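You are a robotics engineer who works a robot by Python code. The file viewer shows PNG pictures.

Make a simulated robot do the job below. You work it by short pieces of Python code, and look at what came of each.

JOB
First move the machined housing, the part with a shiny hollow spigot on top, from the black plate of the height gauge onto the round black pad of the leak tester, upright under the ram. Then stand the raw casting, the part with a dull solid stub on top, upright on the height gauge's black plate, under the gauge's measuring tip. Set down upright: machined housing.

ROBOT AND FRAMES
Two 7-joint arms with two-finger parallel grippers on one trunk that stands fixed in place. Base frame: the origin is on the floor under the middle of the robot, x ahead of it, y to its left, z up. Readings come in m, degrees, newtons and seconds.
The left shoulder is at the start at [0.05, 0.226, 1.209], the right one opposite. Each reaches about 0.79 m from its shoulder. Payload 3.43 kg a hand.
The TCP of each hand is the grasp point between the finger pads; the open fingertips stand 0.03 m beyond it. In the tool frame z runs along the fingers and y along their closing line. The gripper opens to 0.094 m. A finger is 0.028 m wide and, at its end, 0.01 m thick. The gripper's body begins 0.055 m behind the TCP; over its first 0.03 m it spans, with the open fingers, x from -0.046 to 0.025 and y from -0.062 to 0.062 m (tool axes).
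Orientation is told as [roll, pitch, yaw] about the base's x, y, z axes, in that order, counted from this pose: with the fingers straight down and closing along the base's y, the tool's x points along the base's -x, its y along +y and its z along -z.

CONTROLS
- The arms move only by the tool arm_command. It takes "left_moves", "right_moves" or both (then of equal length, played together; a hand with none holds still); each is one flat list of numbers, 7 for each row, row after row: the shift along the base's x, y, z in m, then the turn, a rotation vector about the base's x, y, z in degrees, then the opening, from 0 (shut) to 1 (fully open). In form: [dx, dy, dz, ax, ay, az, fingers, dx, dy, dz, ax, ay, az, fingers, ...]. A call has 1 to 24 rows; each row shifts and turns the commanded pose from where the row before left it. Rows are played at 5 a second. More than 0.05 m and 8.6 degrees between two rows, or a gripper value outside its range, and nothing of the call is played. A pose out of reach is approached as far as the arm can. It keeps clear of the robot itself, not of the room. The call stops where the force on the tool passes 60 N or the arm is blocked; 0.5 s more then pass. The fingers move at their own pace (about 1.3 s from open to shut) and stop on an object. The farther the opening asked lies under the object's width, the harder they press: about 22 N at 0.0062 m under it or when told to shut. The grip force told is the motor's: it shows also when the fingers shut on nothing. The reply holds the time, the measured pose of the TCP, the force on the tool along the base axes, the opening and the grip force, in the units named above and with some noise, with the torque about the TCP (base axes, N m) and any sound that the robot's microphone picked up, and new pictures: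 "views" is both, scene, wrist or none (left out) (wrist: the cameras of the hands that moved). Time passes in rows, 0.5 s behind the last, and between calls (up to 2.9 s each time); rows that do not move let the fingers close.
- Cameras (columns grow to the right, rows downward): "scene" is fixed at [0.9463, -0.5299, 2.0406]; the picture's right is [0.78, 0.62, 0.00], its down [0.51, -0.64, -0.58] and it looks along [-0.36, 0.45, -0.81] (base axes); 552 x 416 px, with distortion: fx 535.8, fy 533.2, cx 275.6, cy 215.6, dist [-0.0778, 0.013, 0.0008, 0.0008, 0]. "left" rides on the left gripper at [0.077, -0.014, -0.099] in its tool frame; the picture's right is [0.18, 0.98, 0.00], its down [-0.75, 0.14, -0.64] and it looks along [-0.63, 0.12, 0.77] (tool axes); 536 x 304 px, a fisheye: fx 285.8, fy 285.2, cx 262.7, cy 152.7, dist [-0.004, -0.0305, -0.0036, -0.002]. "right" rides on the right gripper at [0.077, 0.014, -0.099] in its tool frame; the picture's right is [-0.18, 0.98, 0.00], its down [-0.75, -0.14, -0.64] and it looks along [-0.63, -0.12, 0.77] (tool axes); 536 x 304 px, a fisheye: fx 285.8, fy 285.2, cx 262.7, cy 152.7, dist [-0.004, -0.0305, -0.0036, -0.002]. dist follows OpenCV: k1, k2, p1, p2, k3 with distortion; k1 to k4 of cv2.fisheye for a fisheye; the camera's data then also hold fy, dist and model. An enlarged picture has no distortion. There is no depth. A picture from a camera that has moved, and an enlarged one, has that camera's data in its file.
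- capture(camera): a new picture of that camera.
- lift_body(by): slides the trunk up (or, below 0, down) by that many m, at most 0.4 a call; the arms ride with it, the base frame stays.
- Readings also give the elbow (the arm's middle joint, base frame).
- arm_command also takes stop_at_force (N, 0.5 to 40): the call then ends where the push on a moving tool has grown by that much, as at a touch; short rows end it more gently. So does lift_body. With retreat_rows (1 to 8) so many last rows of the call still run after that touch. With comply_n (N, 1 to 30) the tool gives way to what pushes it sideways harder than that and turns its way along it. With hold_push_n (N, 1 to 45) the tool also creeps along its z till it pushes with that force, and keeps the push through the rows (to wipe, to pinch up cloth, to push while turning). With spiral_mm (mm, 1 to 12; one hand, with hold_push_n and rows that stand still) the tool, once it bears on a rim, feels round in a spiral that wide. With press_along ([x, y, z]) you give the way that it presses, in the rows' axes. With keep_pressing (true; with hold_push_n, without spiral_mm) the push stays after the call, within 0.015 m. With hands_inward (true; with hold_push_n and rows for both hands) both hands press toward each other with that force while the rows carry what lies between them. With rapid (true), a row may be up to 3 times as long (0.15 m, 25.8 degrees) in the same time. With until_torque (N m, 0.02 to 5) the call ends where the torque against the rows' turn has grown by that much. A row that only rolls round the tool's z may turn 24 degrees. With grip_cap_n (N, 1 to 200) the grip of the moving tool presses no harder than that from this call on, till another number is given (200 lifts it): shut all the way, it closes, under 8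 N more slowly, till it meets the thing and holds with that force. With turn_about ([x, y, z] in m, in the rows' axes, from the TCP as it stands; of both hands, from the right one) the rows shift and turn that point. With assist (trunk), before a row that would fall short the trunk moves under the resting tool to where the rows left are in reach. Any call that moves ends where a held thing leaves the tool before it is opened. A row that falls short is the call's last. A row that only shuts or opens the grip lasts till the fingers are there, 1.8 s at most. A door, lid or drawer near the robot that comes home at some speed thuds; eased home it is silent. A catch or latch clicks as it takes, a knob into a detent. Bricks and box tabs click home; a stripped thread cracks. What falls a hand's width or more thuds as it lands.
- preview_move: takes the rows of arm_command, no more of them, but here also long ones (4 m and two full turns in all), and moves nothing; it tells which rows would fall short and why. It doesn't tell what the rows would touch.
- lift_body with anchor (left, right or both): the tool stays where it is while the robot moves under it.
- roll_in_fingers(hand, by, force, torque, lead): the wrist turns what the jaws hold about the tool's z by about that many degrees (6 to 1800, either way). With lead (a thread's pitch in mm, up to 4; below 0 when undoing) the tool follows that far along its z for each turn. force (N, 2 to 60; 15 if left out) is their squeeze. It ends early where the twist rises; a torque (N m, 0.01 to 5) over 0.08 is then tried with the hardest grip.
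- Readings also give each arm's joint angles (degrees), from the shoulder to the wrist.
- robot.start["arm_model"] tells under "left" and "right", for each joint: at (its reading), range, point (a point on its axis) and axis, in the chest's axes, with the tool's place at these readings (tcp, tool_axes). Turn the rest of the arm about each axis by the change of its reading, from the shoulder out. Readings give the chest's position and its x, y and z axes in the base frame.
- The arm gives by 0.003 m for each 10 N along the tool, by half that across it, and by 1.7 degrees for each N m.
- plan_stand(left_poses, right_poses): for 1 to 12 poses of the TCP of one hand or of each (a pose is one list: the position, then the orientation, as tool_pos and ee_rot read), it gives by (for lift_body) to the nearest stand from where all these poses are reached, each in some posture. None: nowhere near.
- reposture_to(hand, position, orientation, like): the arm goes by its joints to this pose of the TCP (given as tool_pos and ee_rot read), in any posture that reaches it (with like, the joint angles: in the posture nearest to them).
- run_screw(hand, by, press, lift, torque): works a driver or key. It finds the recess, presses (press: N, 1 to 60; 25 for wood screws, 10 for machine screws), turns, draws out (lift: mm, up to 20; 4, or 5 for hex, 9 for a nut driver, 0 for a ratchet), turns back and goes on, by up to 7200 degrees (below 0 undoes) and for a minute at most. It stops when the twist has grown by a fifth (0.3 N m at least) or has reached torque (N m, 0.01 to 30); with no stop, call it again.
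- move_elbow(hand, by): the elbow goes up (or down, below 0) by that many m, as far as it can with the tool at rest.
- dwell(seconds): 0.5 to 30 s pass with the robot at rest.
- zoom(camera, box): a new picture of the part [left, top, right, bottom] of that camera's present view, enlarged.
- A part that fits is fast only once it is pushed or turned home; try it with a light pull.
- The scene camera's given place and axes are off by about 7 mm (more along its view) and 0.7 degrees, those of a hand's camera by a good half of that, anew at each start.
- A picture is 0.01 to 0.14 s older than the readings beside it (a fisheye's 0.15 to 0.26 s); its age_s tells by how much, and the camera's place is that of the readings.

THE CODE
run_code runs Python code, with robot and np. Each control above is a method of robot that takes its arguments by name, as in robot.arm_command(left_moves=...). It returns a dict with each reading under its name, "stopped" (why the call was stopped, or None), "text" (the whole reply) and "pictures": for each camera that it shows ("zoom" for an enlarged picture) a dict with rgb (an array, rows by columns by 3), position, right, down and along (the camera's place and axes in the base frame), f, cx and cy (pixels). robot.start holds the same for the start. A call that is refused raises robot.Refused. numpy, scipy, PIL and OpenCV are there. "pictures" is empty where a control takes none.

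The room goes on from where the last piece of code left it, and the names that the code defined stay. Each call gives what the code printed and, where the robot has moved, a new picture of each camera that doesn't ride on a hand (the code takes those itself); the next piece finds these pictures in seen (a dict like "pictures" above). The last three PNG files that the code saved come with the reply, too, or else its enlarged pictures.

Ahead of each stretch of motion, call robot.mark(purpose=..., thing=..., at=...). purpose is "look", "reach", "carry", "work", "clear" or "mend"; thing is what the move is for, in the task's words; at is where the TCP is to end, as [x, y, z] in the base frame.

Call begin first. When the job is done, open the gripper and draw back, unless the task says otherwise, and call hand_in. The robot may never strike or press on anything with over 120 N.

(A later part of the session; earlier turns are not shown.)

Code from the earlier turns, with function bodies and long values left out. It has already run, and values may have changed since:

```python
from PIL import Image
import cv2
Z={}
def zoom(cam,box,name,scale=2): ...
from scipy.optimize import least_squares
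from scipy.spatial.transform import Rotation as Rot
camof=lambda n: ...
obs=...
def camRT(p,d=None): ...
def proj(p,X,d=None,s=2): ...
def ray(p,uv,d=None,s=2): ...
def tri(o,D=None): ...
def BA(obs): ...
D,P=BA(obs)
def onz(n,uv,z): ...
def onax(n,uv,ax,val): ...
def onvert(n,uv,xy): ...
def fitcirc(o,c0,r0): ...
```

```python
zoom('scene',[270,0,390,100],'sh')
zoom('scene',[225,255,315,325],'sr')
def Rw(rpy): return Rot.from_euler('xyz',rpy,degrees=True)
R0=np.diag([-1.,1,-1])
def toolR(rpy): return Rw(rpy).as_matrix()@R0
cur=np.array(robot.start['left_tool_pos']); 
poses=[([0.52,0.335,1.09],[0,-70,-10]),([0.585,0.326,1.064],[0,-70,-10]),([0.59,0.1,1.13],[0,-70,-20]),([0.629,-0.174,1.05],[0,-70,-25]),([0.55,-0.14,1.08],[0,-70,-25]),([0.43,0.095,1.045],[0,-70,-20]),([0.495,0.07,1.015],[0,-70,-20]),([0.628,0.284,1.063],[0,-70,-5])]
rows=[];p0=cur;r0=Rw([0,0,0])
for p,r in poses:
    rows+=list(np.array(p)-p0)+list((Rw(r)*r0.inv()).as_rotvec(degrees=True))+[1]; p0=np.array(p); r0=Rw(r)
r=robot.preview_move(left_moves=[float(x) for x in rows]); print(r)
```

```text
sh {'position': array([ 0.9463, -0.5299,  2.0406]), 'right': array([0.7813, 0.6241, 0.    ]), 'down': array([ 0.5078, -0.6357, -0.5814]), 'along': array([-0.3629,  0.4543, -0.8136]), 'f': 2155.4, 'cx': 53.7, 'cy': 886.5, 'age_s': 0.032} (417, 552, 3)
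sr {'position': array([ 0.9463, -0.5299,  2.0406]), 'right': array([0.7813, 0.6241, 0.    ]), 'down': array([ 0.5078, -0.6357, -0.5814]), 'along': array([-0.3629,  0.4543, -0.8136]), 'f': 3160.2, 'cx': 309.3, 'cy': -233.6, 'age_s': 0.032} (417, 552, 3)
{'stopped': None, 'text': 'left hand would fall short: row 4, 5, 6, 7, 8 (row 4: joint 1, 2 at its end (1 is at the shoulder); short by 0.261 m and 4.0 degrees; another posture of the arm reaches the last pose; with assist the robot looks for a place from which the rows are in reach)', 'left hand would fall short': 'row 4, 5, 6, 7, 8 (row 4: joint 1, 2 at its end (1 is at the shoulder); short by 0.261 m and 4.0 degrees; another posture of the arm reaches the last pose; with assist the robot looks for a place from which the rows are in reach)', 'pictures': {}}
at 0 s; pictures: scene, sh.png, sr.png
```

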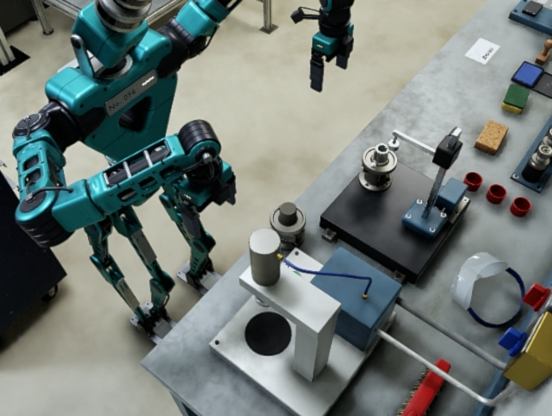

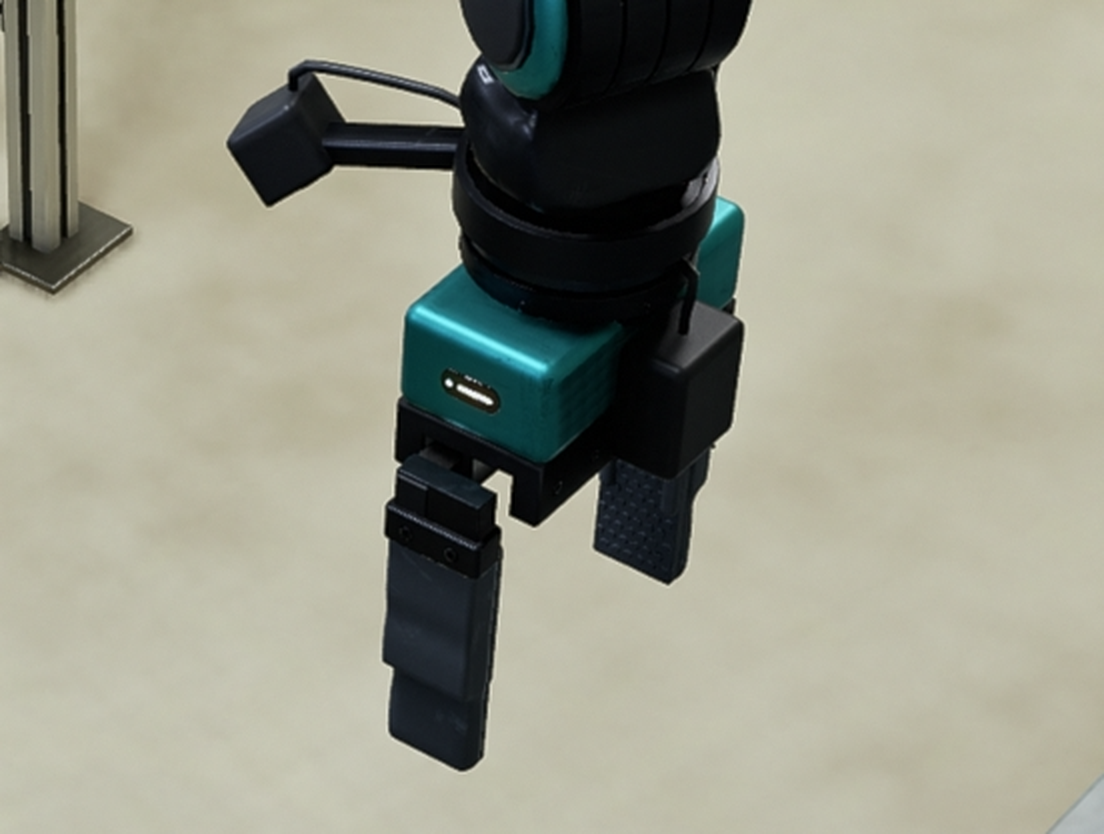

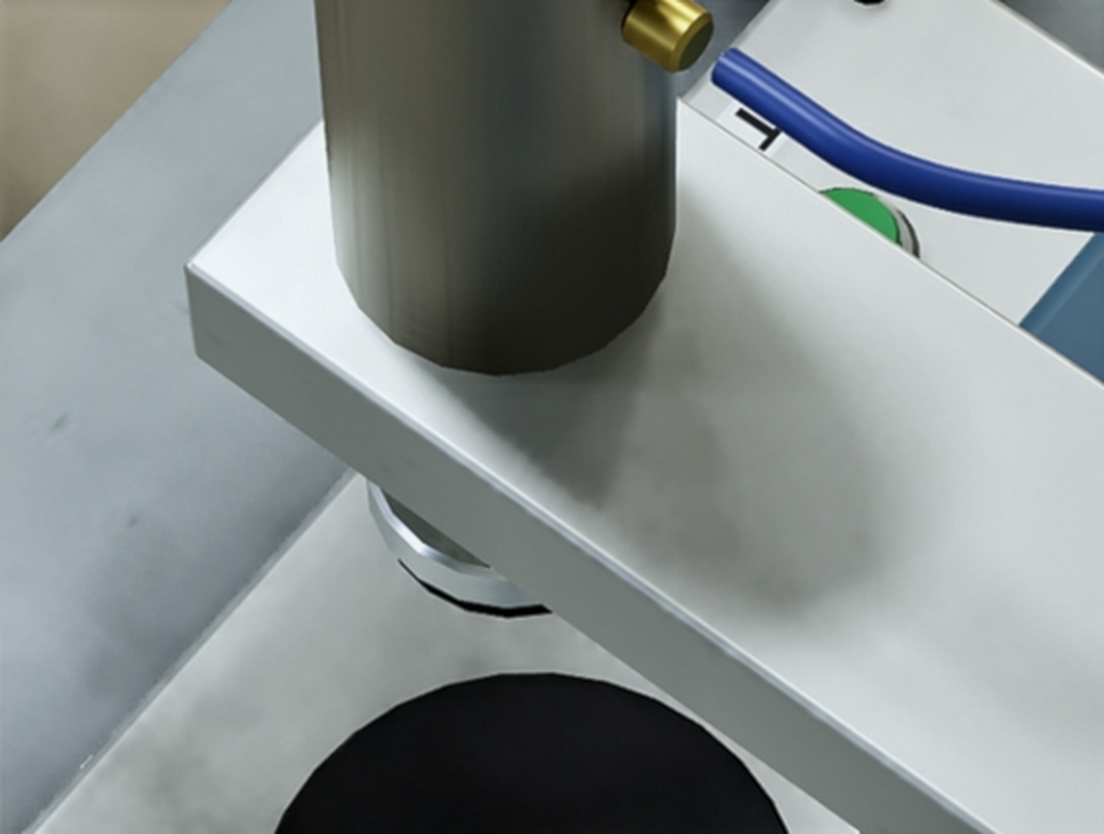

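```python
AM=robot.start['arm_model']; chest=np.array(robot.start['chest position'])
def fk(q,hand='left',ch=None):
    ch=chest if ch is None else ch
    m=AM[hand]; R=np.eye(3); t=np.zeros(3); pts=[]
    for i in range(7):
        a=np.array(m['axis'][i]);a=a/np.linalg.norm(a);p=np.array(m['point'][i])
        pts.append(R@p+t+ch)
        Ri=Rot.from_rotvec(a*np.radians(q[i]-m['at'][i])).as_matrix()
        t=R@(p-Ri@p)+t; R=R@Ri
    return R@np.array(m['tcp'])+t+ch, R@np.array(m['tool_axes']).T, np.array(pts)
def ik(p,rpy,q0,hand='left',w=1e-4,ch=None):
    rg=np.array(AM[hand]['range']); Rt=toolR(rpy); q0=np.clip(q0,rg[:,0]+.1,rg[:,1]-.1)
    def res(q):
        pp,R,_=fk(q,hand,ch); return np.r_[(pp-p)*5,Rot.from_matrix(R@Rt.T).as_rotvec(),(q-q0)*w]
    s=least_squares(res,q0,bounds=(rg[:,0],rg[:,1])); return s.x,np.linalg.norm(s.fun[:6])
rng=np.random.default_rng(0)
rg=np.array(AM['left']['range'])
for p,r in [poses[0],poses[3],poses[6]]:
    print(p,r); out=[]
    for k in range(25):
        q,e=ik(np.array(p),r,rng.uniform(rg[:,0],rg[:,1]))
        if e<5e-3: out.append((fk(q)[2][3],q))
    for el,q in sorted(out,key=lambda a:a[0][2]): print(np.round(q),np.round(el,3))
```

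```text
[0.52, 0.335, 1.09] [0, -70, -10]
[ 16.  18.  19. 121.  37. -73. -13.] [0.148 0.325 0.938]
[ 15.  21.  18. 121.  38. -71. -11.] [0.143 0.339 0.942]
[  14.   24.   16.  121. -141.   69.  172.] [0.137 0.352 0.946]
[ 32. -11.  39. 121.  23. -90. -42.] [0.222 0.18  0.962]
[  35.  -14.   42.  121. -160.   92.  134.] [0.232 0.164 0.972]
[  10.   41.    8.  121. -138.   57. -172.] [0.109 0.428 0.989]
[  40.  -19.   48.  121. -164.   94.  126.] [0.248 0.139 0.994]
[  34.   81.  -41.  121. -153.   31. -122.] [0.096 0.524 1.169]
[ 46.  83. -54. 121.  25. -30.  62.] [0.097 0.525 1.18 ]
[  48.   83.  -56.  121. -155.   30. -117.] [0.098 0.525 1.182]
[  95.   84. -106.  121. -161.   28. -107.] [0.102 0.526 1.208]
[  98.   84. -109.  121.   18.  -28.   74.] [0.102 0.526 1.209]
[  98.   84. -110.  121.   18.  -28.   74.] [0.102 0.526 1.21 ]
[ -66.   97.   54.  121. -164.   27. -102.] [0.104 0.525 1.22 ]
[ 129.   81. -143.  121.   11.  -27.   85.] [0.108 0.523 1.234]
[115. -23. 127. 121. 151.  85.  56.] [0.316 0.121 1.317]
[-30. 118.   4. 121. -18. -28. 129.] [0.139 0.494 1.324]
[ 132.   -4.  147.  121.  -38.  -71. -147.] [0.287 0.213 1.4  ]
[ 132.   -4.  147.  121.  -38.  -71. -147.] [0.287 0.213 1.4  ]
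[132.  -4. 147. 121. 142.  71.  33.] [0.287 0.213 1.4  ]
[0.629, -0.174, 1.05] [0, -70, -25]
[ 47. -23. -35.  61. -14. -44.  26.] [0.262 0.096 1.032]
[ 47. -23. -35.  61. -14. -44.  26.] [0.262 0.096 1.032]
[ 68.  -9. -75.  61.   5. -47.  63.] [0.328 0.161 1.102]
[ 79.  -7. -93.  61.  13. -45.  78.] [0.344 0.167 1.15 ]
[  86.   -8. -104.   61.   18.  -43.   89.] [0.347 0.162 1.185]
[  89.   -9. -109.   61.   20.  -42.   93.] [0.347 0.158 1.198]
[  95.  -12. -119.   61. -156.   39.  -78.] [0.344 0.146 1.224]
[  96.  -13. -121.   61.   25.  -39.  105.] [0.343 0.143 1.23 ]
[ 102.  -17. -132.   61.   28.  -35.  116.] [0.334 0.123 1.256]
[ 104.  -18. -136.   61. -151.   34.  -61.] [0.33  0.116 1.263]
[0.495, 0.07, 1.015] [0, -70, -20]
[  4.  -7. -16. 123.   2. -60.  -7.] [0.093 0.185 0.91 ]
[ 11.  10. -26. 123.   0. -59.  14.] [0.124 0.267 0.916]
[ 12.  12. -28. 123.  -0. -59.  17.] [0.129 0.279 0.919]
[ 12.  12. -28. 123.  -0. -59.  18.] [0.13  0.281 0.92 ]
[ 12.  13. -29. 123.  -0. -59.  18.] [0.131 0.283 0.921]
[ 13.  13. -29. 123.  -0. -59.  19.] [0.133 0.286 0.922]
[  1. -23.  -7. 123.   3. -60. -27.] [0.075 0.104 0.931]
[  1. -23.  -7. 123.   3. -60. -27.] [0.075 0.104 0.931]
[ 16.  19. -34. 123.  -1. -59.  26.] [0.147 0.312 0.933]
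[ 32.  34. -53. 123.  -3. -60.  52.] [0.2   0.383 0.995]
[ 47.  40. -70. 123.  -3. -61.  67.] [0.233 0.408 1.047]
[ 52.  42. -76. 123.  -4. -61.  72.] [0.243 0.413 1.066]
[ 101.   32. -131.  123.   -4.  -64.  119.] [0.314 0.373 1.248]
at 0 s; pictures: none, as the robot has not moved
```

```python
qs=np.array(robot.start['left_joint angles'])
pre=np.array([0.50,0.341,1.095]); prer=[0,-70,-10]
for seed in [[15,50,0,125,40,-50,15],[25,65,-20,125,35,-40,40],[10,35,10,125,40,-60,0]]:
    q,e=ik(pre,prer,np.array(seed,float)); print(np.round(q),e)
    for s in np.linspace(0,1,9):
        p,R,pts=fk(qs+(q-qs)*s); print('  ',np.round(p,3),np.round(R[:,2],2),np.round(pts[3],3))
def circ(c,z,r,n=72):
    a=np.linspace(0,2*np.pi,n); return np.c_[c[0]+r*np.cos(a),c[1]+r*np.sin(a),np.full(n,z)]
def overlay(n,curves,out,d='auto'):
    p=Z[n]; im=np.array(Image.fromarray(p['rgb']).resize((p['rgb'].shape[1]*2,p['rgb'].shape[0]*2),Image.LANCZOS))
    for c in curves:
        uv=proj(p,c,D[camof(n)]); cv2.polylines(im,[np.round(uv*16).astype(np.int32)],False,(255,0,0),1,cv2.LINE_AA,4)
    Image.fromarray(im).save(out)
Hc=np.array([0.5948,0.3242]); Cc=np.array([0.5037,0.067]); Pc=np.array([0.638,-0.1786]); Tc=np.array([0.638,0.2818])
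overlay('sg',[circ(Hc,.948,.0436),circ(Hc,1.0338,.0424),circ(Hc,1.0716,.0157),circ(Hc,1.06,.0175),circ(Hc,1.037,.0175),circ(Tc,1.155,.013),circ(Tc,1.138,.013)],'o1.png')
overlay('sc',[circ(Cc,.900,.0436),circ(Cc,.9845,.0424),circ(Cc,1.023,.0187),circ(Cc,.99,.0205)],'o2.png')
overlay('sr',[circ(Pc,1.107,.022),circ(Pc,1.205,.028),circ(Pc,.934,.0515)],'o3.png')
print('beam',onz('sr',(188,266),1.205),onvert('sr',(196,356),onz('sr',(188,266),1.205)[:2]),onz('st',(860,466),1.205))
print('box',onz('rp',(702,575),.928),onz('st',(992,730),.928),onvert('st',(1030,598),onz('st',(992,730),.928)[:2]))
print('table edge',onz('sp',(470,0),.9),onz('st',(0,522),.9))
print('button',tri(dict(lc=(474,851),rp=(868,380)),D))
```

```text
[  3.  51.   9. 124.  44. -52.  16.] 1.557528091124147e-05
   [0.424 0.329 1.228] [ 0.  0. -1.] [0.156 0.447 1.39 ]
   [0.429 0.381 1.204] [ 0.14  0.01 -0.99] [0.129 0.48  1.357]
   [0.433 0.419 1.175] [ 0.26  0.01 -0.96] [0.105 0.505 1.316]
   [0.438 0.443 1.144] [ 0.39  0.01 -0.92] [0.085 0.522 1.269]
   [0.446 0.45  1.115] [ 0.51 -0.01 -0.86] [0.071 0.529 1.219]
   [0.458 0.442 1.092] [ 0.63 -0.03 -0.78] [0.064 0.527 1.166]
   [0.472 0.419 1.079] [ 0.74 -0.07 -0.66] [0.063 0.515 1.114]
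   [0.488 0.384 1.079] [ 0.85 -0.12 -0.52] [0.069 0.493 1.065]
   [0.5   0.341 1.095] [ 0.93 -0.16 -0.34] [0.081 0.464 1.022]
[ -0.  74.  -1. 124.  36. -36.  42.] 7.604914434365746e-05
   [0.424 0.329 1.228] [ 0.  0. -1.] [0.156 0.447 1.39 ]
   [0.438 0.378 1.203] [ 0.15  0.06 -0.99] [0.135 0.472 1.367]
   [0.448 0.417 1.177] [ 0.28  0.11 -0.95] [0.116 0.492 1.34 ]
   [0.457 0.443 1.152] [ 0.41  0.14 -0.9 ] [0.099 0.509 1.309]
   [0.467 0.454 1.128] [ 0.54  0.14 -0.83] [0.085 0.521 1.275]
   [0.478 0.449 1.108] [ 0.66  0.12 -0.74] [0.076 0.527 1.239]
   [0.488 0.427 1.094] [ 0.77  0.06 -0.63] [0.07  0.529 1.201]
   [0.497 0.39  1.089] [ 0.86 -0.04 -0.5 ] [0.068 0.526 1.163]
   [0.5   0.341 1.095] [ 0.93 -0.16 -0.34] [0.07  0.518 1.126]
[  7.  36.  15. 124.  43. -63.   2.] 5.264741198448403e-06
   [0.424 0.329 1.228] [ 0.  0. -1.] [0.156 0.447 1.39 ]
   [0.424 0.385 1.206] [ 0.13 -0.02 -0.99] [0.124 0.485 1.35 ]
   [0.424 0.425 1.176] [ 0.26 -0.03 -0.96] [0.097 0.513 1.299]
   [0.426 0.449 1.143] [ 0.39 -0.05 -0.92] [0.076 0.527 1.242]
   [0.434 0.454 1.111] [ 0.51 -0.07 -0.86] [0.064 0.528 1.18 ]
   [0.447 0.443 1.086] [ 0.63 -0.1  -0.77] [0.061 0.516 1.119]
   [0.465 0.418 1.073] [ 0.74 -0.13 -0.66] [0.067 0.491 1.061]
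   [0.484 0.382 1.075] [ 0.84 -0.15 -0.51] [0.081 0.454 1.01 ]
   [0.5   0.341 1.095] [ 0.93 -0.16 -0.34] [0.102 0.407 0.97 ]
beam [ 0.6072 -0.2146  1.205 ] [ 0.6068 -0.215   1.1765] [ 0.7791 -0.1468  1.205 ]
box [ 0.6738 -0.086   0.928 ] [ 0.8283 -0.0817  0.928 ] [ 0.8257 -0.0824  1.0532]
table edge [0.4475 0.5899 0.9   ] [ 0.4475 -0.2515  0.9   ]
button [ 0.5966 -0.0293  0.9393]
at 0 s; pictures: o1.png, o2.png, o3.png
```

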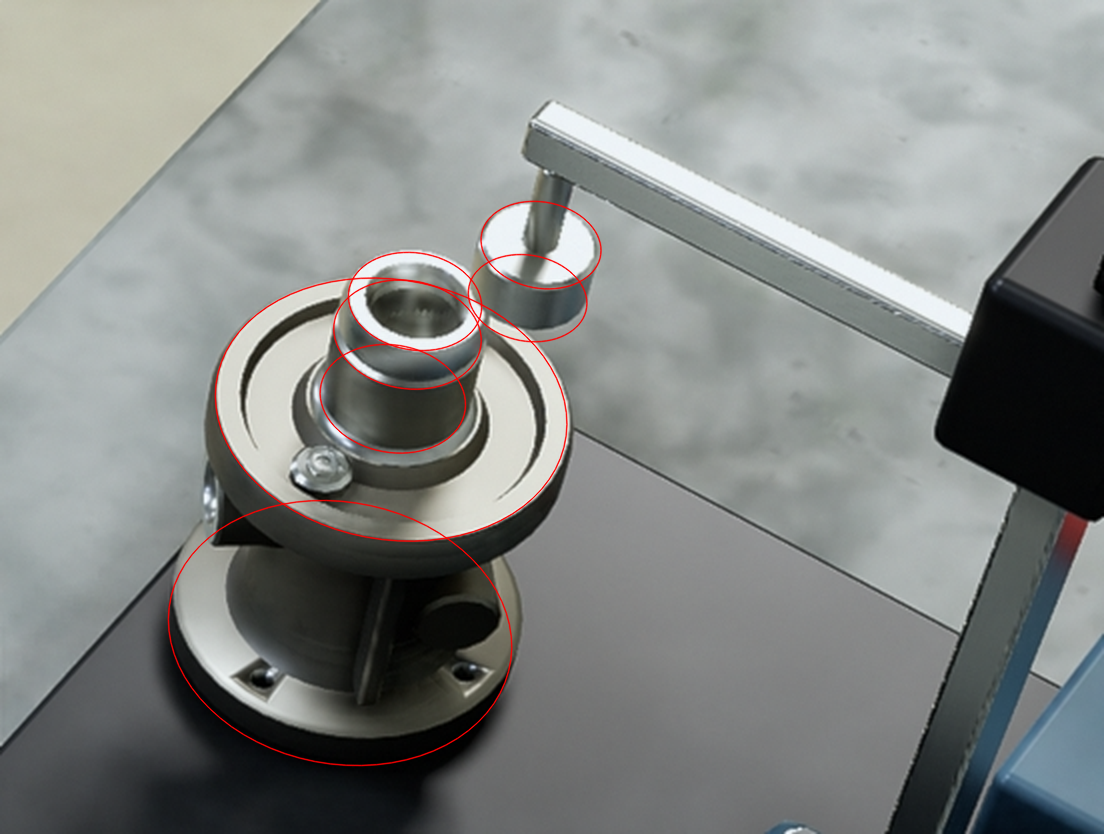

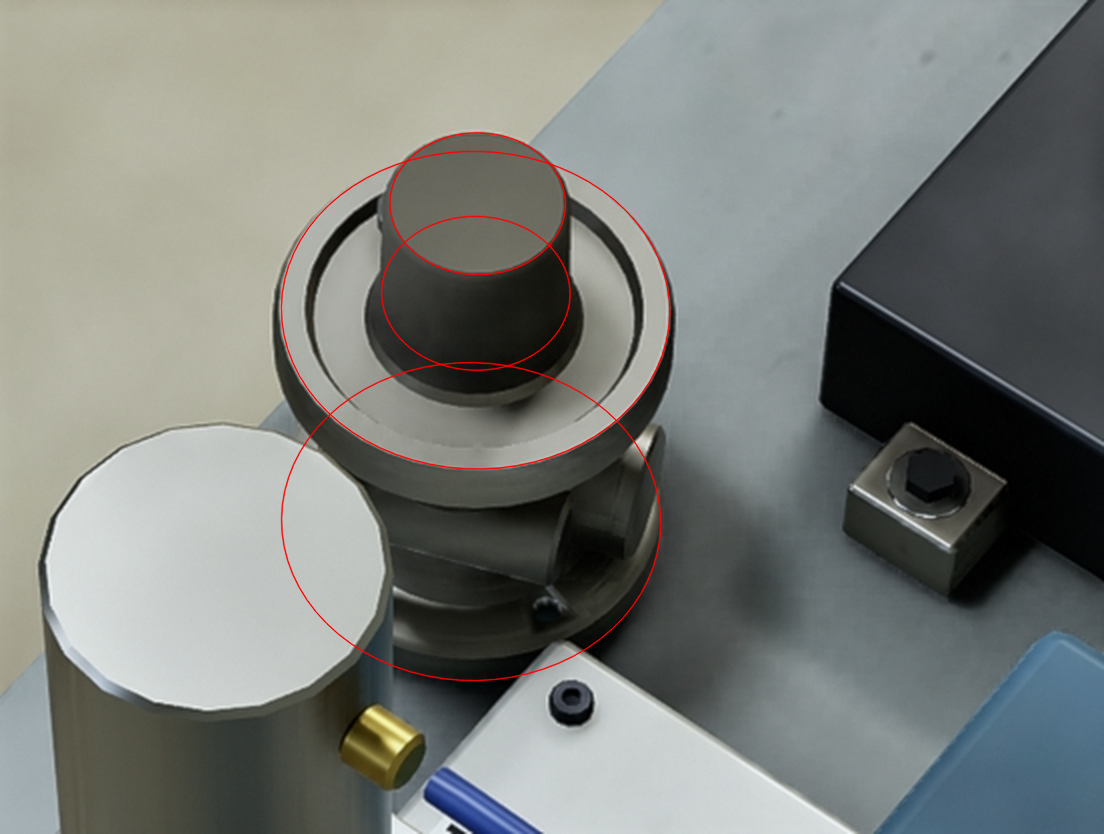

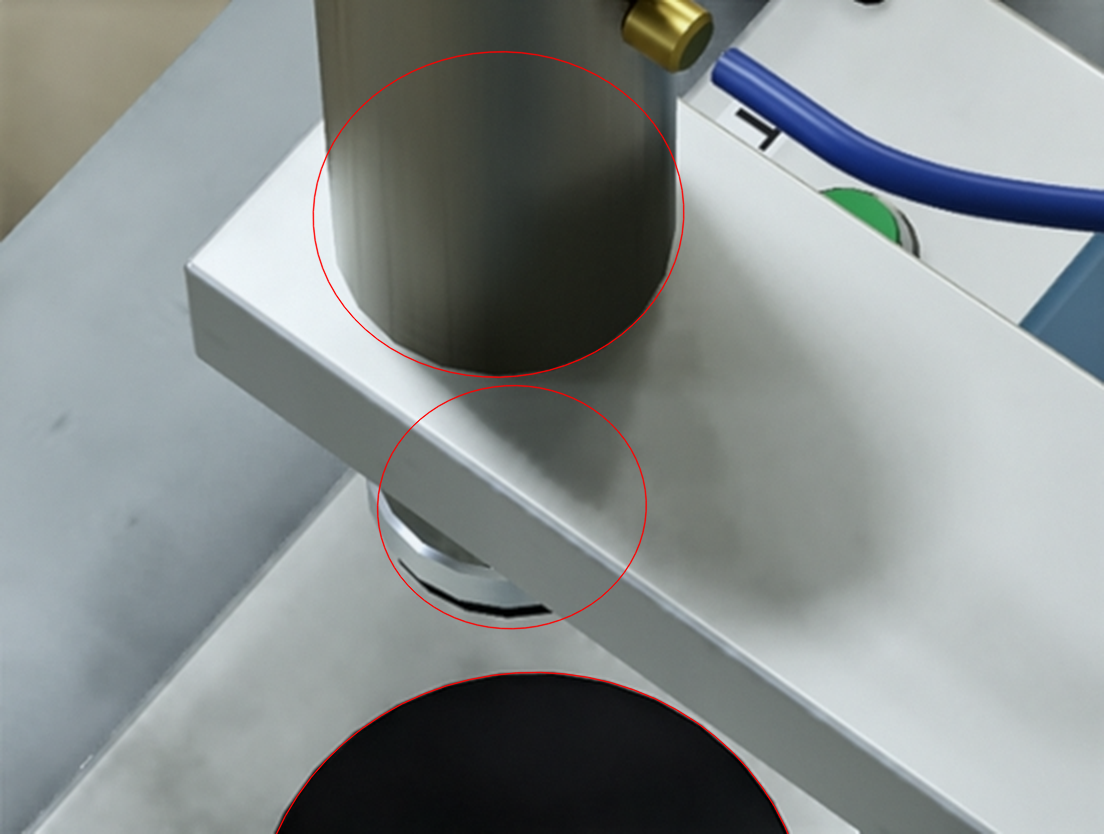

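```python
from scipy.interpolate import PchipInterpolator, CubicSpline
def traj(wps,n,dense=400):
    W=np.array(wps,float)
    d=np.r_[0,np.cumsum(np.maximum(np.linalg.norm(np.diff(W[:,:3],axis=0),axis=1),1e-4))]
    sp=PchipInterpolator(d,W)
    t=np.linspace(0,1,n+1); tt=np.linspace(0,1,dense); a=min(0.5,max(0.25,3.0/n))
    v=np.minimum(1,np.minimum(tt,1-tt)/a); v=np.sin(v*np.pi/2)+0.03; c=np.r_[0,np.cumsum((v[1:]+v[:-1])/2)]; c/=c[-1]
    return sp(np.interp(t,tt,c)*d[-1])
def torows(T):
    rows=[]
    for a,b in zip(T[:-1],T[1:]):
        rows+=list(b[:3]-a[:3])+list((Rw(b[3:6])*Rw(a[3:6]).inv()).as_rotvec(degrees=True))+[float(np.clip(b[6],0,1))]
    return [float(x) for x in rows]
def pose(r,h='left'): return list(r[h+'_tool_pos'])+list(r[h+'_ee_rot'])
T=traj([pose(robot.start,'right')+[1],[0.37,-0.34,1.20,0,0,0,1]],8)
pv=robot.preview_move(right_moves=torows(T)); print(pv['text'])
if 'fall short' not in pv['text'] or 'no row' in pv['text']:
    robot.mark(purpose='clear',thing='way to the leak tester (idle right hand)',at=[0.37,-0.34,1.20])
    r=robot.arm_command(right_moves=torows(T)); print(r['text'])
    pre=np.array([0.50,0.341,1.085]); prer=[0,-75,-10]
    q,e=ik(pre,prer,np.array([12,48,0,124,42,-55,18.])); print(q,e)
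    robot.mark(purpose='reach',thing='machined housing',at=[0.587,0.3256,1.060])
    r=robot.reposture_to(hand='left',position=pre.tolist(),orientation=prer,like=q.tolist()); print(r['text'])
    p=robot.capture(camera='left')['pictures']['left']; Image.fromarray(p['rgb']).resize((1072,608),Image.LANCZOS).save('left.png')
    zoom('left',[140,20,380,240],'l2')
```

```text
every row is in reach
time_s: 2.0
left_tool_pos: [0.4239, 0.3297, 1.228]
left_ee_rot: [0.0, 0.1, 0.1]
left_force: [0.5, 0.5, 0.2]
left_moment: [-0.01, 0.03, -0.01]
left_grip_width: 0.094
left_finger_force: 0.1
left_joint angles: [-25.8, 131.0, 38.7, 93.0, 126.5, -93.1, 26.8]
left_elbow: [0.154, 0.4482, 1.3912]
right_tool_pos: [0.3694, -0.3407, 1.2009]
right_ee_rot: [0.1, -0.1, 0.0]
right_force: [-0.8, -0.2, 0.3]
right_moment: [0.04, -0.03, 0.0]
right_grip_width: 0.0938
right_finger_force: 0.0
right_joint angles: [114.9, 70.1, -84.4, 107.8, 108.2, -114.4, 42.1]
right_elbow: [0.1612, -0.5054, 1.2622]
right joints allow a turn about the tool's z of: [130.0, -210.0]
trunk travel left (down, up): [-0.236, 0.03]
chest position: [0.0006, -0.0001, 1.2093]
chest axes: [[1.0, 0.0, 0.0001], [0.0, 1.0, 0.0], [-0.0001, 0.0, 1.0]]
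[ -1.0365  46.7885  10.524  124.1655  40.7896 -44.8253  12.9866] 2.377945691527641e-05
time_s: 5.0
left_tool_pos: [0.4999, 0.3411, 1.0853]
left_ee_rot: [0.6, -74.9, -10.8]
left_force: [-0.2, -0.8, 0.0]
left_moment: [0.02, 0.01, -0.02]
left_grip_width: 0.094
left_finger_force: 0.1
left_joint angles: [-5.0, 73.0, -1.2, 124.1, 23.3, -29.7, 51.1]
left_elbow: [0.0618, 0.5179, 1.1174]
right_tool_pos: [0.3696, -0.3402, 1.201]
right_ee_rot: [0.0, 0.0, 0.0]
right_force: [0.3, 0.1, 0.0]
right_moment: [0.04, 0.03, -0.01]
right_grip_width: 0.0938
right_finger_force: 0.0
right_joint angles: [114.9, 69.9, -84.4, 107.7, 108.2, -114.6, 42.2]
right_elbow: [0.162, -0.5052, 1.2616]
trunk travel left (down, up): [-0.236, 0.03]
chest position: [0.0007, -0.0001, 1.209]
chest axes: [[1.0, 0.0, 0.0001], [0.0, 1.0, 0.0], [-0.0001, 0.0, 1.0]]
l2 {'position': array([0.382 , 0.3482, 1.0364]), 'right': array([ 0.1269,  0.9763, -0.1751]), 'down': array([-0.3952,  0.2117,  0.8939]), 'along': array([ 0.9098, -0.0442,  0.4126]), 'f': 547.4, 'cx': 274.7, 'cy': 323.8, 'age_s': 0.205} (536, 536, 3)
at 5 s; pictures: scene, left.png, l2.png
```

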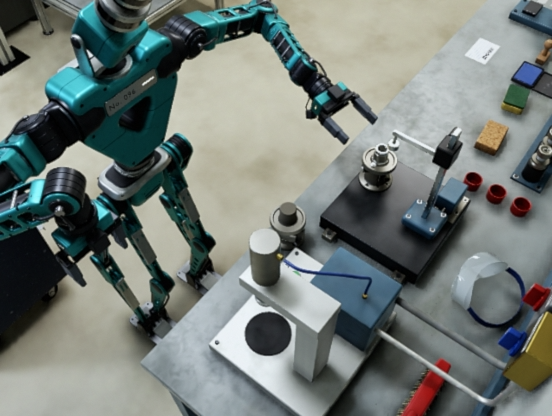

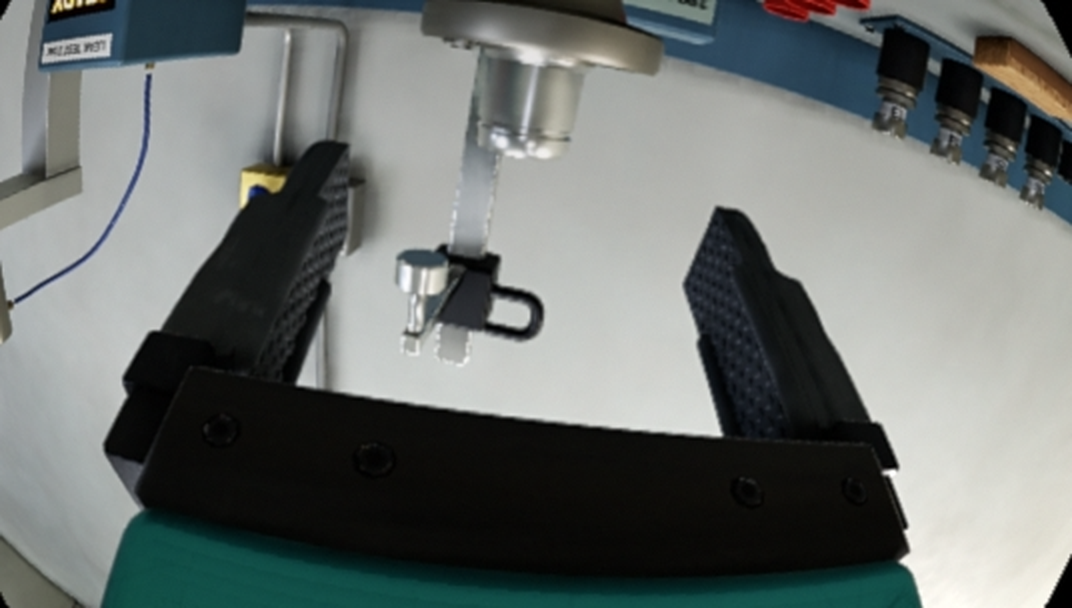

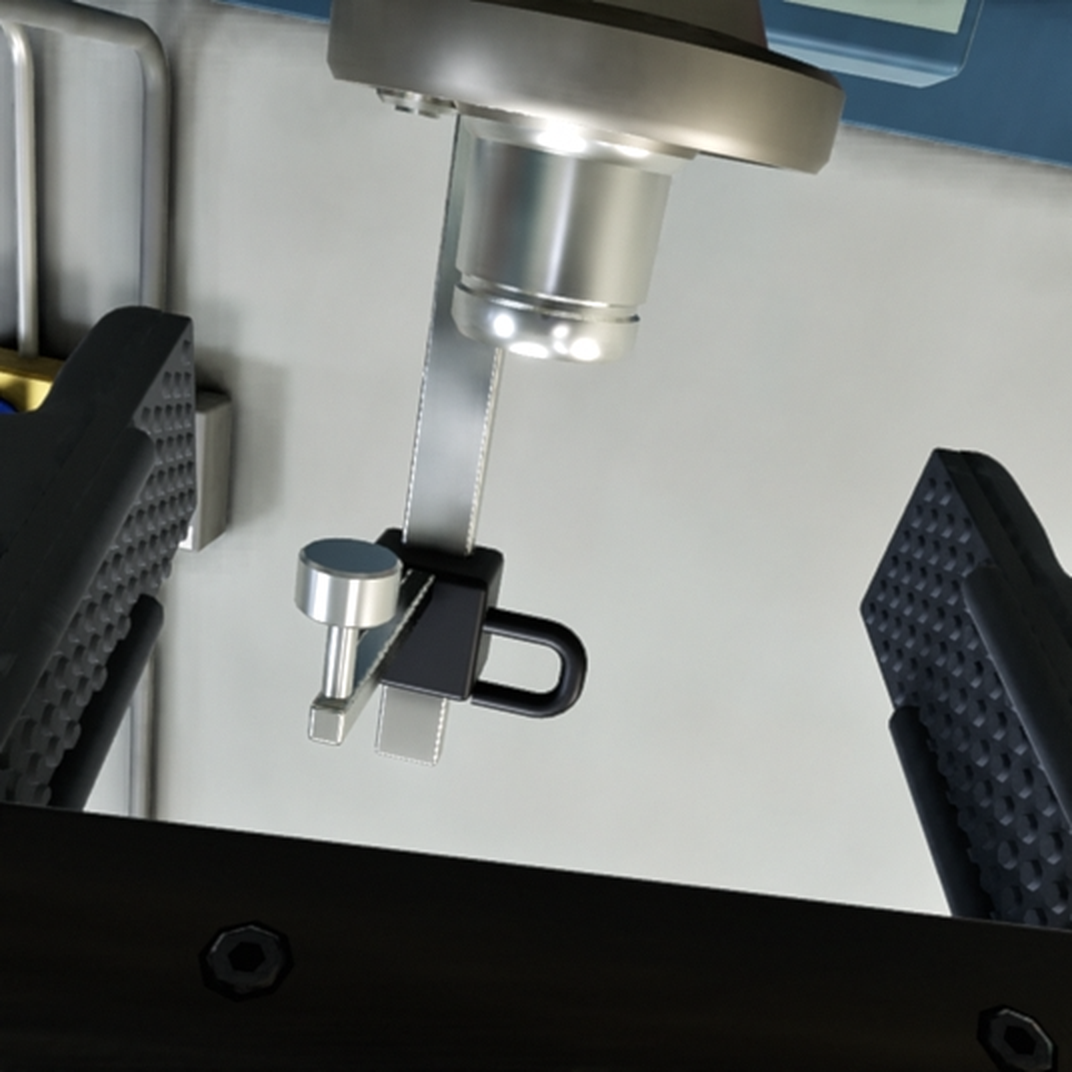

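```python
overlay('l2',[circ(Hc,1.0338,.0424),circ(Hc,1.0716,.0157),circ(Hc,1.06,.018),circ(Hc,1.039,.018),circ(Tc,1.155,.013),circ(Tc,1.14,.013)],'o1.png')
zoom('left',[0,0,130,200],'l3')
def tcp_for(c,z,yaw,off=0.008):
    return [c[0]-off*np.cos(np.radians(yaw)),c[1]-off*np.sin(np.radians(yaw)),z,0,-75,yaw]
last=r
route=[pose(last)+[1],tcp_for(Hc,1.06,-10)+[1],[0.58,0.32,1.10,0,-75,-10,1],[0.595,0.07,1.135,0,-75,-18,1],[0.595,-0.1,1.09,0,-75,-23,1],tcp_for(Pc,1.046,-25)+[1],[0.55,-0.14,1.07,0,-75,-25,1],[0.42,0.095,1.045,0,-75,-20,1],tcp_for(Cc,1.012,-20)+[1],[0.5,0.07,1.08,0,-75,-20,1],tcp_for(Tc,1.06,-5)+[1]]
print(robot.preview_move(left_moves=torows(np.array(route)))['text'])
```

```text
l3 {'position': array([0.382 , 0.3482, 1.0364]), 'right': array([ 0.1269,  0.9763, -0.1751]), 'down': array([-0.3952,  0.2117,  0.8939]), 'along': array([ 0.9098, -0.0442,  0.4126]), 'f': 223.1, 'cx': 478.3, 'cy': 478.3, 'age_s': 0.205} (536, 536, 3)
every row is in reach
at 5 s; pictures: scene, o1.png, l3.png
```

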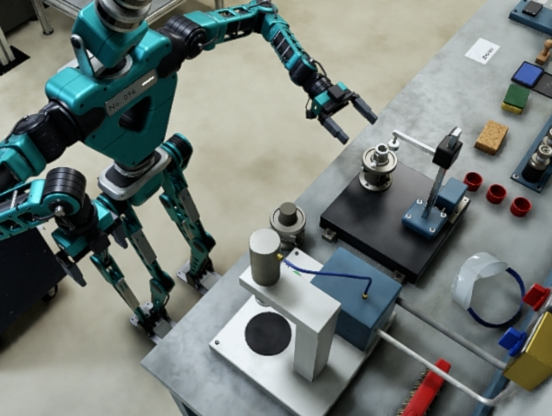

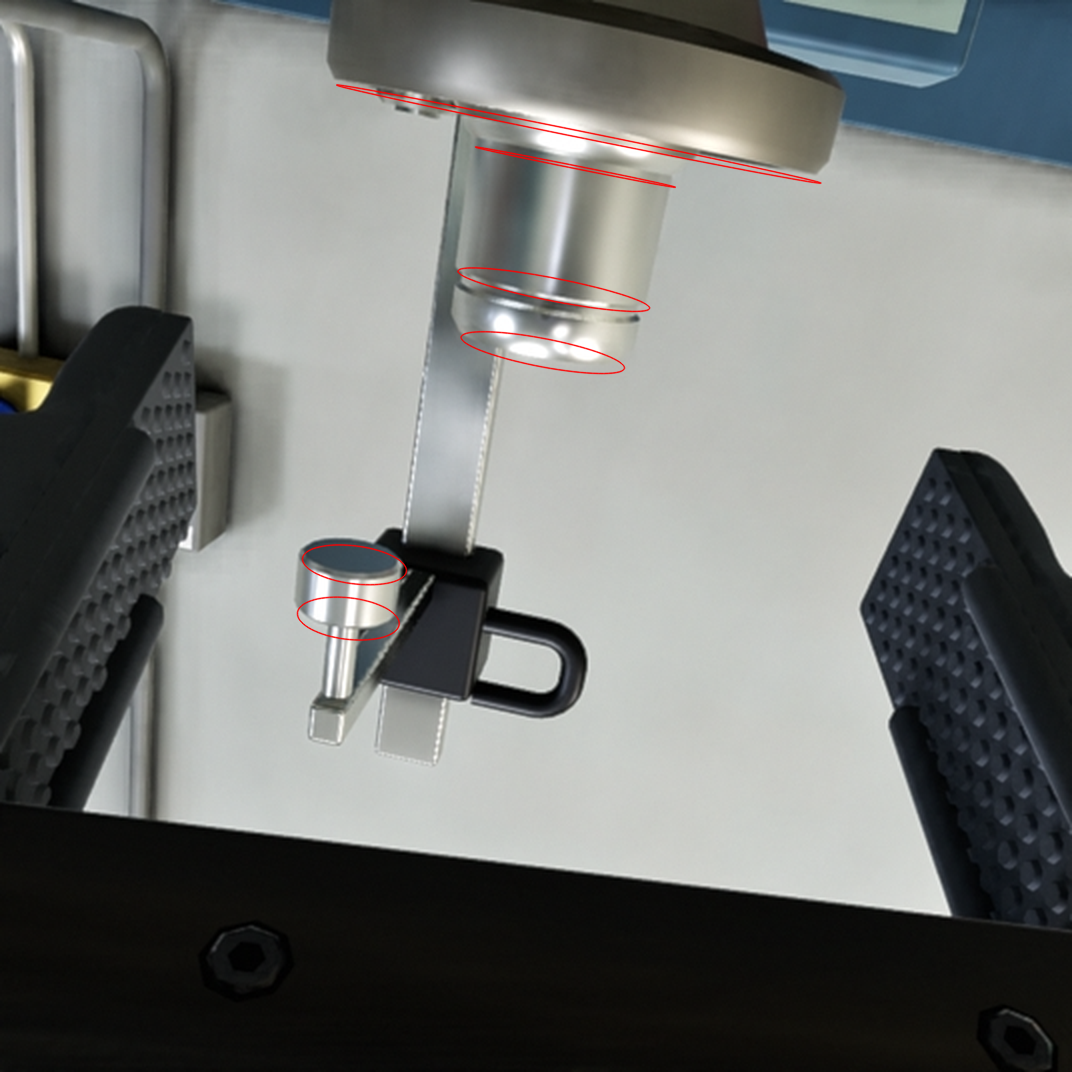

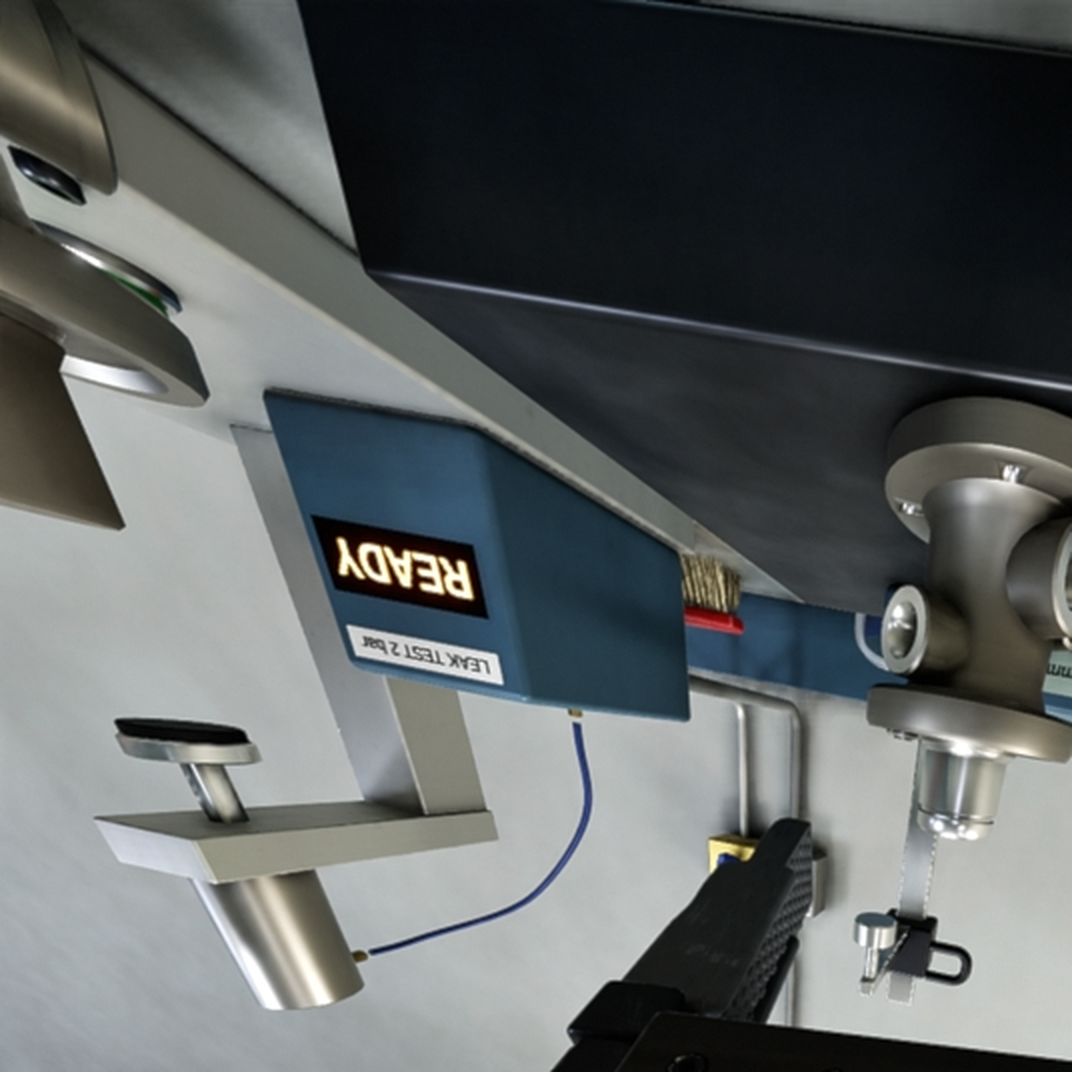

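```python
obs['Htop']['l2']=(539,342)
obs['tiptop']=dict(sg=(537,245),l2=(344,607))
obs['plug']['l2']=(414,110)
obs['boxfit']=dict(st=(991,412),l3=(576,716))
D,P=BA(obs)
for uv in [(180,730),(226,818),(310,995)]: print(onvert('l3',uv,P['pad'][:2]))
print('tip bottom',onvert('l2',(350,558),P['tiptop'][:2]))
print('flange top',onvert('l2',(575,125),P['Htop'][:2]))
print('pad',fitcirc(dict(rp=[(281,535),(429,421),(578,540),(430,657)],st=[(330,628),(458,506),(588,628),(458,748)]),[.637,-.179,.93],.045))
print('C stub top',fitcirc(dict(sc=[(386,203),(475,133),(566,203),(476,272)],rc=[(432,755),(570,629),(629,680),(485,810)],lc=[(424,685),(465,648),(589,760),(550,797)]),[.503,.067,1.02],.02))
print('box corner',tri(dict(l3=(525,700),st=(856,150)),D))
```

```text
Htop [0.5952 0.3237 1.0703] [0.5938 0.3253 1.0709] [0.001  0.0026 0.0016] {'lh': [-1.1, -0.8], 'sg': [1.0, -1.6], 'rg': [0.0, 1.0], 'l2': [0.3, -0.6]}
Ctop [0.5031 0.0667 1.0215] [0.5026 0.0677 1.0226] [0.0011 0.0022 0.0016] {'lc': [0.2, 1.1], 'rc': [-1.2, -0.7], 'sc': [-0.0, -1.2]}
pad [ 0.6365 -0.1798  0.9303] [ 0.6368 -0.1773  0.9348] [0.0018 0.0026 0.0026] {'rp': [0.1, 0.0], 'st': [-0.2, 0.1]}
boltR [ 0.5621 -0.2647  0.9323] [ 0.5633 -0.2619  0.9379] [0.0018 0.0028 0.0028] {'rp': [-0.7, -0.3], 'st': [1.0, -0.2]}
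boltL [0.5621 0.0251 0.9322] [0.5619 0.0262 0.9346] [0.0013 0.0023 0.0021] {'rp': [1.6, 0.4], 'rc': [0.9, 0.2], 'sc': [-1.2, 1.5], 'st': [-0.3, 0.2]}
cornR [0.5494 0.1426 0.9466] [0.5485 0.1453 0.9492] [0.0012 0.0023 0.0019] {'rc': [-1.2, -1.6], 'sc': [1.5, -1.2], 'lc': [-1.1, 0.5], 'sp': [0.1, 0.4]}
cornL [0.5488 0.4186 0.9474] [0.5519 0.4235 0.938 ] [0.0015 0.003  0.0026] {'lh': [0.0, -0.2], 'rg': [0.2, 0.9]}
clamp [0.5875 0.1283 0.9221] [0.5868 0.1303 0.9225] [0.0013 0.0025 0.0022] {'sc': [-0.3, 0.6], 'rc': [0.8, 0.2]}
plug [0.5931 0.2956 1.0356] [0.5917 0.2972 1.036 ] [0.0011 0.0025 0.0015] {'lh': [-0.3, -0.2], 'sg': [-0.6, 0.5], 'rg': [0.5, 1.1], 'l2': [0.7, 0.2]}
gb1 [0.7294 0.2528 0.9807] [0.728  0.255  0.9823] [0.0017 0.0025 0.002 ] {'lh': [0.0, -0.0], 'sp': [-0.0, -0.2], 'rg': [-0.3, 0.3]}
gb2 [0.7296 0.3088 0.9804] [0.728  0.3111 0.9818] [0.0017 0.0027 0.0021] {'lh': [0.0, -0.2], 'sp': [0.1, -0.1], 'rg': [0.0, 0.7]}
cplug [0.4775 0.0788 0.9857] [0.4783 0.0765 0.9822] [0.0012 0.0022 0.0017] {'lc': [0.1, -0.6], 'rc': [0.1, 0.5]}
tiptop [0.6382 0.2809 1.1526] [0.6352 0.2845 1.1551] [0.0014 0.0026 0.002 ] {'sg': [-0.5, 1.3], 'l2': [0.9, 1.4]}
boxfit [ 0.7769 -0.0382  1.0674] [ 0.774  -0.0307  1.0676] [0.002  0.0026 0.0023] {'st': [-0.4, 0.1], 'l3': [0.8, 0.1]}
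scene [-0.0024  0.0032 -0.0021] [ 0.1044  0.0455 -0.6813]
left [ 0.0004 -0.001   0.0032] [-0.1228  0.2539  0.1914]
right [ 0.0009 -0.0003 -0.0013] [-0.0273 -0.2078 -0.474 ]
[ 0.6357 -0.1802  1.1117]
[ 0.6367 -0.1798  1.1666]
[ 0.6358 -0.1802  1.3084]
tip bottom [0.6381 0.2808 1.1386]
flange top [0.5952 0.3235 1.033 ]
pad (array([ 0.637 , -0.1795,  0.9337,  0.0514]), np.float64(0.00023259196146333677))
C stub top (array([0.5036, 0.0668, 1.0217, 0.0187]), np.float64(0.00081655746858934))
box corner [0.6709 0.0321 1.0557]
at 5 s; pictures: none, as the robot has not moved
```

```python
Hc=np.array([0.5952,0.3237]); Cc=np.array([0.5036,0.0668]); Pc=np.array([0.6368,-0.1795]); Tc=np.array([0.6382,0.2809])
def brief(r):
    print(r['stopped'],{k:v for k,v in r.items() if k not in('text','pictures','stopped','chest axes') and not k.startswith('right')})
cmd=list(pre)+prer+[1]
def go(wps,n,extra=[],**kw):
    global cmd,last
    T=traj([cmd]+wps,n); rows=torows(T)+extra
    last=robot.arm_command(left_moves=rows,**kw); cmd=list(T[-1])
    if extra: cmd[6]=extra[-1]
    if last['stopped']: cmd=pose(last)+[cmd[6]]
    brief(last); return last
g=tcp_for(Hc,1.058,-10)
robot.mark(purpose='reach',thing='machined housing',at=[float(x) for x in g[:3]])
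r=go([tcp_for(Hc,1.062,-10,0.045)+[0.8],g+[0.66]],7)
if not r['stopped']:
    last=robot.arm_command(left_moves=[0,0,0,0,0,0,0]); cmd[6]=0; brief(last)
zoom('left',[130,0,400,230],'l4')
zoom('scene',[330,105,440,200],'s4')
```

```text
None {'time_s': 7.0, 'left_tool_pos': [0.5871, 0.3252, 1.0586], 'left_ee_rot': [1.1, -74.8, -11.2], 'left_force': [0.8, -0.3, -0.2], 'left_moment': [-0.01, 0.04, 0.0], 'left_grip_width': 0.0612, 'left_finger_force': 0.1, 'left_joint angles': [26.3, 57.5, -26.8, 105.6, 27.8, -31.1, 35.5], 'left_elbow': [0.1439, 0.4765, 1.0652], "left joints allow a turn about the tool's z of": [300.0, -230.0], 'trunk travel left (down, up)': [-0.236, 0.03], 'chest position': [0.0007, -0.0001, 1.209]}
None {'time_s': 8.2, 'left_tool_pos': [0.5871, 0.3252, 1.0586], 'left_ee_rot': [1.2, -74.8, -11.3], 'left_force': [-0.5, -0.7, -0.2], 'left_mean force': [-0.12, -0.07, 0.01], 'left_moment': [-0.01, 0.0, 0.0], 'left_grip_width': 0.04, 'left_finger_force': 21.7, 'left_joint angles': [26.3, 57.6, -26.9, 105.6, 27.8, -31.0, 35.4], 'left_elbow': [0.1439, 0.4765, 1.0652], "left joints allow a turn about the tool's z of": [300.0, -230.0], 'trunk travel left (down, up)': [-0.236, 0.03], 'chest position': [0.0007, -0.0001, 1.209]}
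l4 {'position': array([0.4697, 0.3326, 1.0105]), 'right': array([ 0.1281,  0.9768, -0.1714]), 'down': array([-0.3926,  0.2087,  0.8957]), 'along': array([ 0.9108, -0.0475,  0.4103]), 'f': 459.9, 'cx': 262.2, 'cy': 350.3, 'age_s': 0.177} (536, 536, 3)
s4 {'position': array([ 0.9463, -0.5299,  2.0406]), 'right': array([0.7813, 0.6241, 0.    ]), 'down': array([ 0.5078, -0.6357, -0.5814]), 'along': array([-0.3629,  0.4543, -0.8136]), 'f': 2310.5, 'cx': -199.6, 'cy': 484.7, 'age_s': 0.021} (417, 552, 3)
at 8 s; pictures: scene, l4.png, s4.png
```

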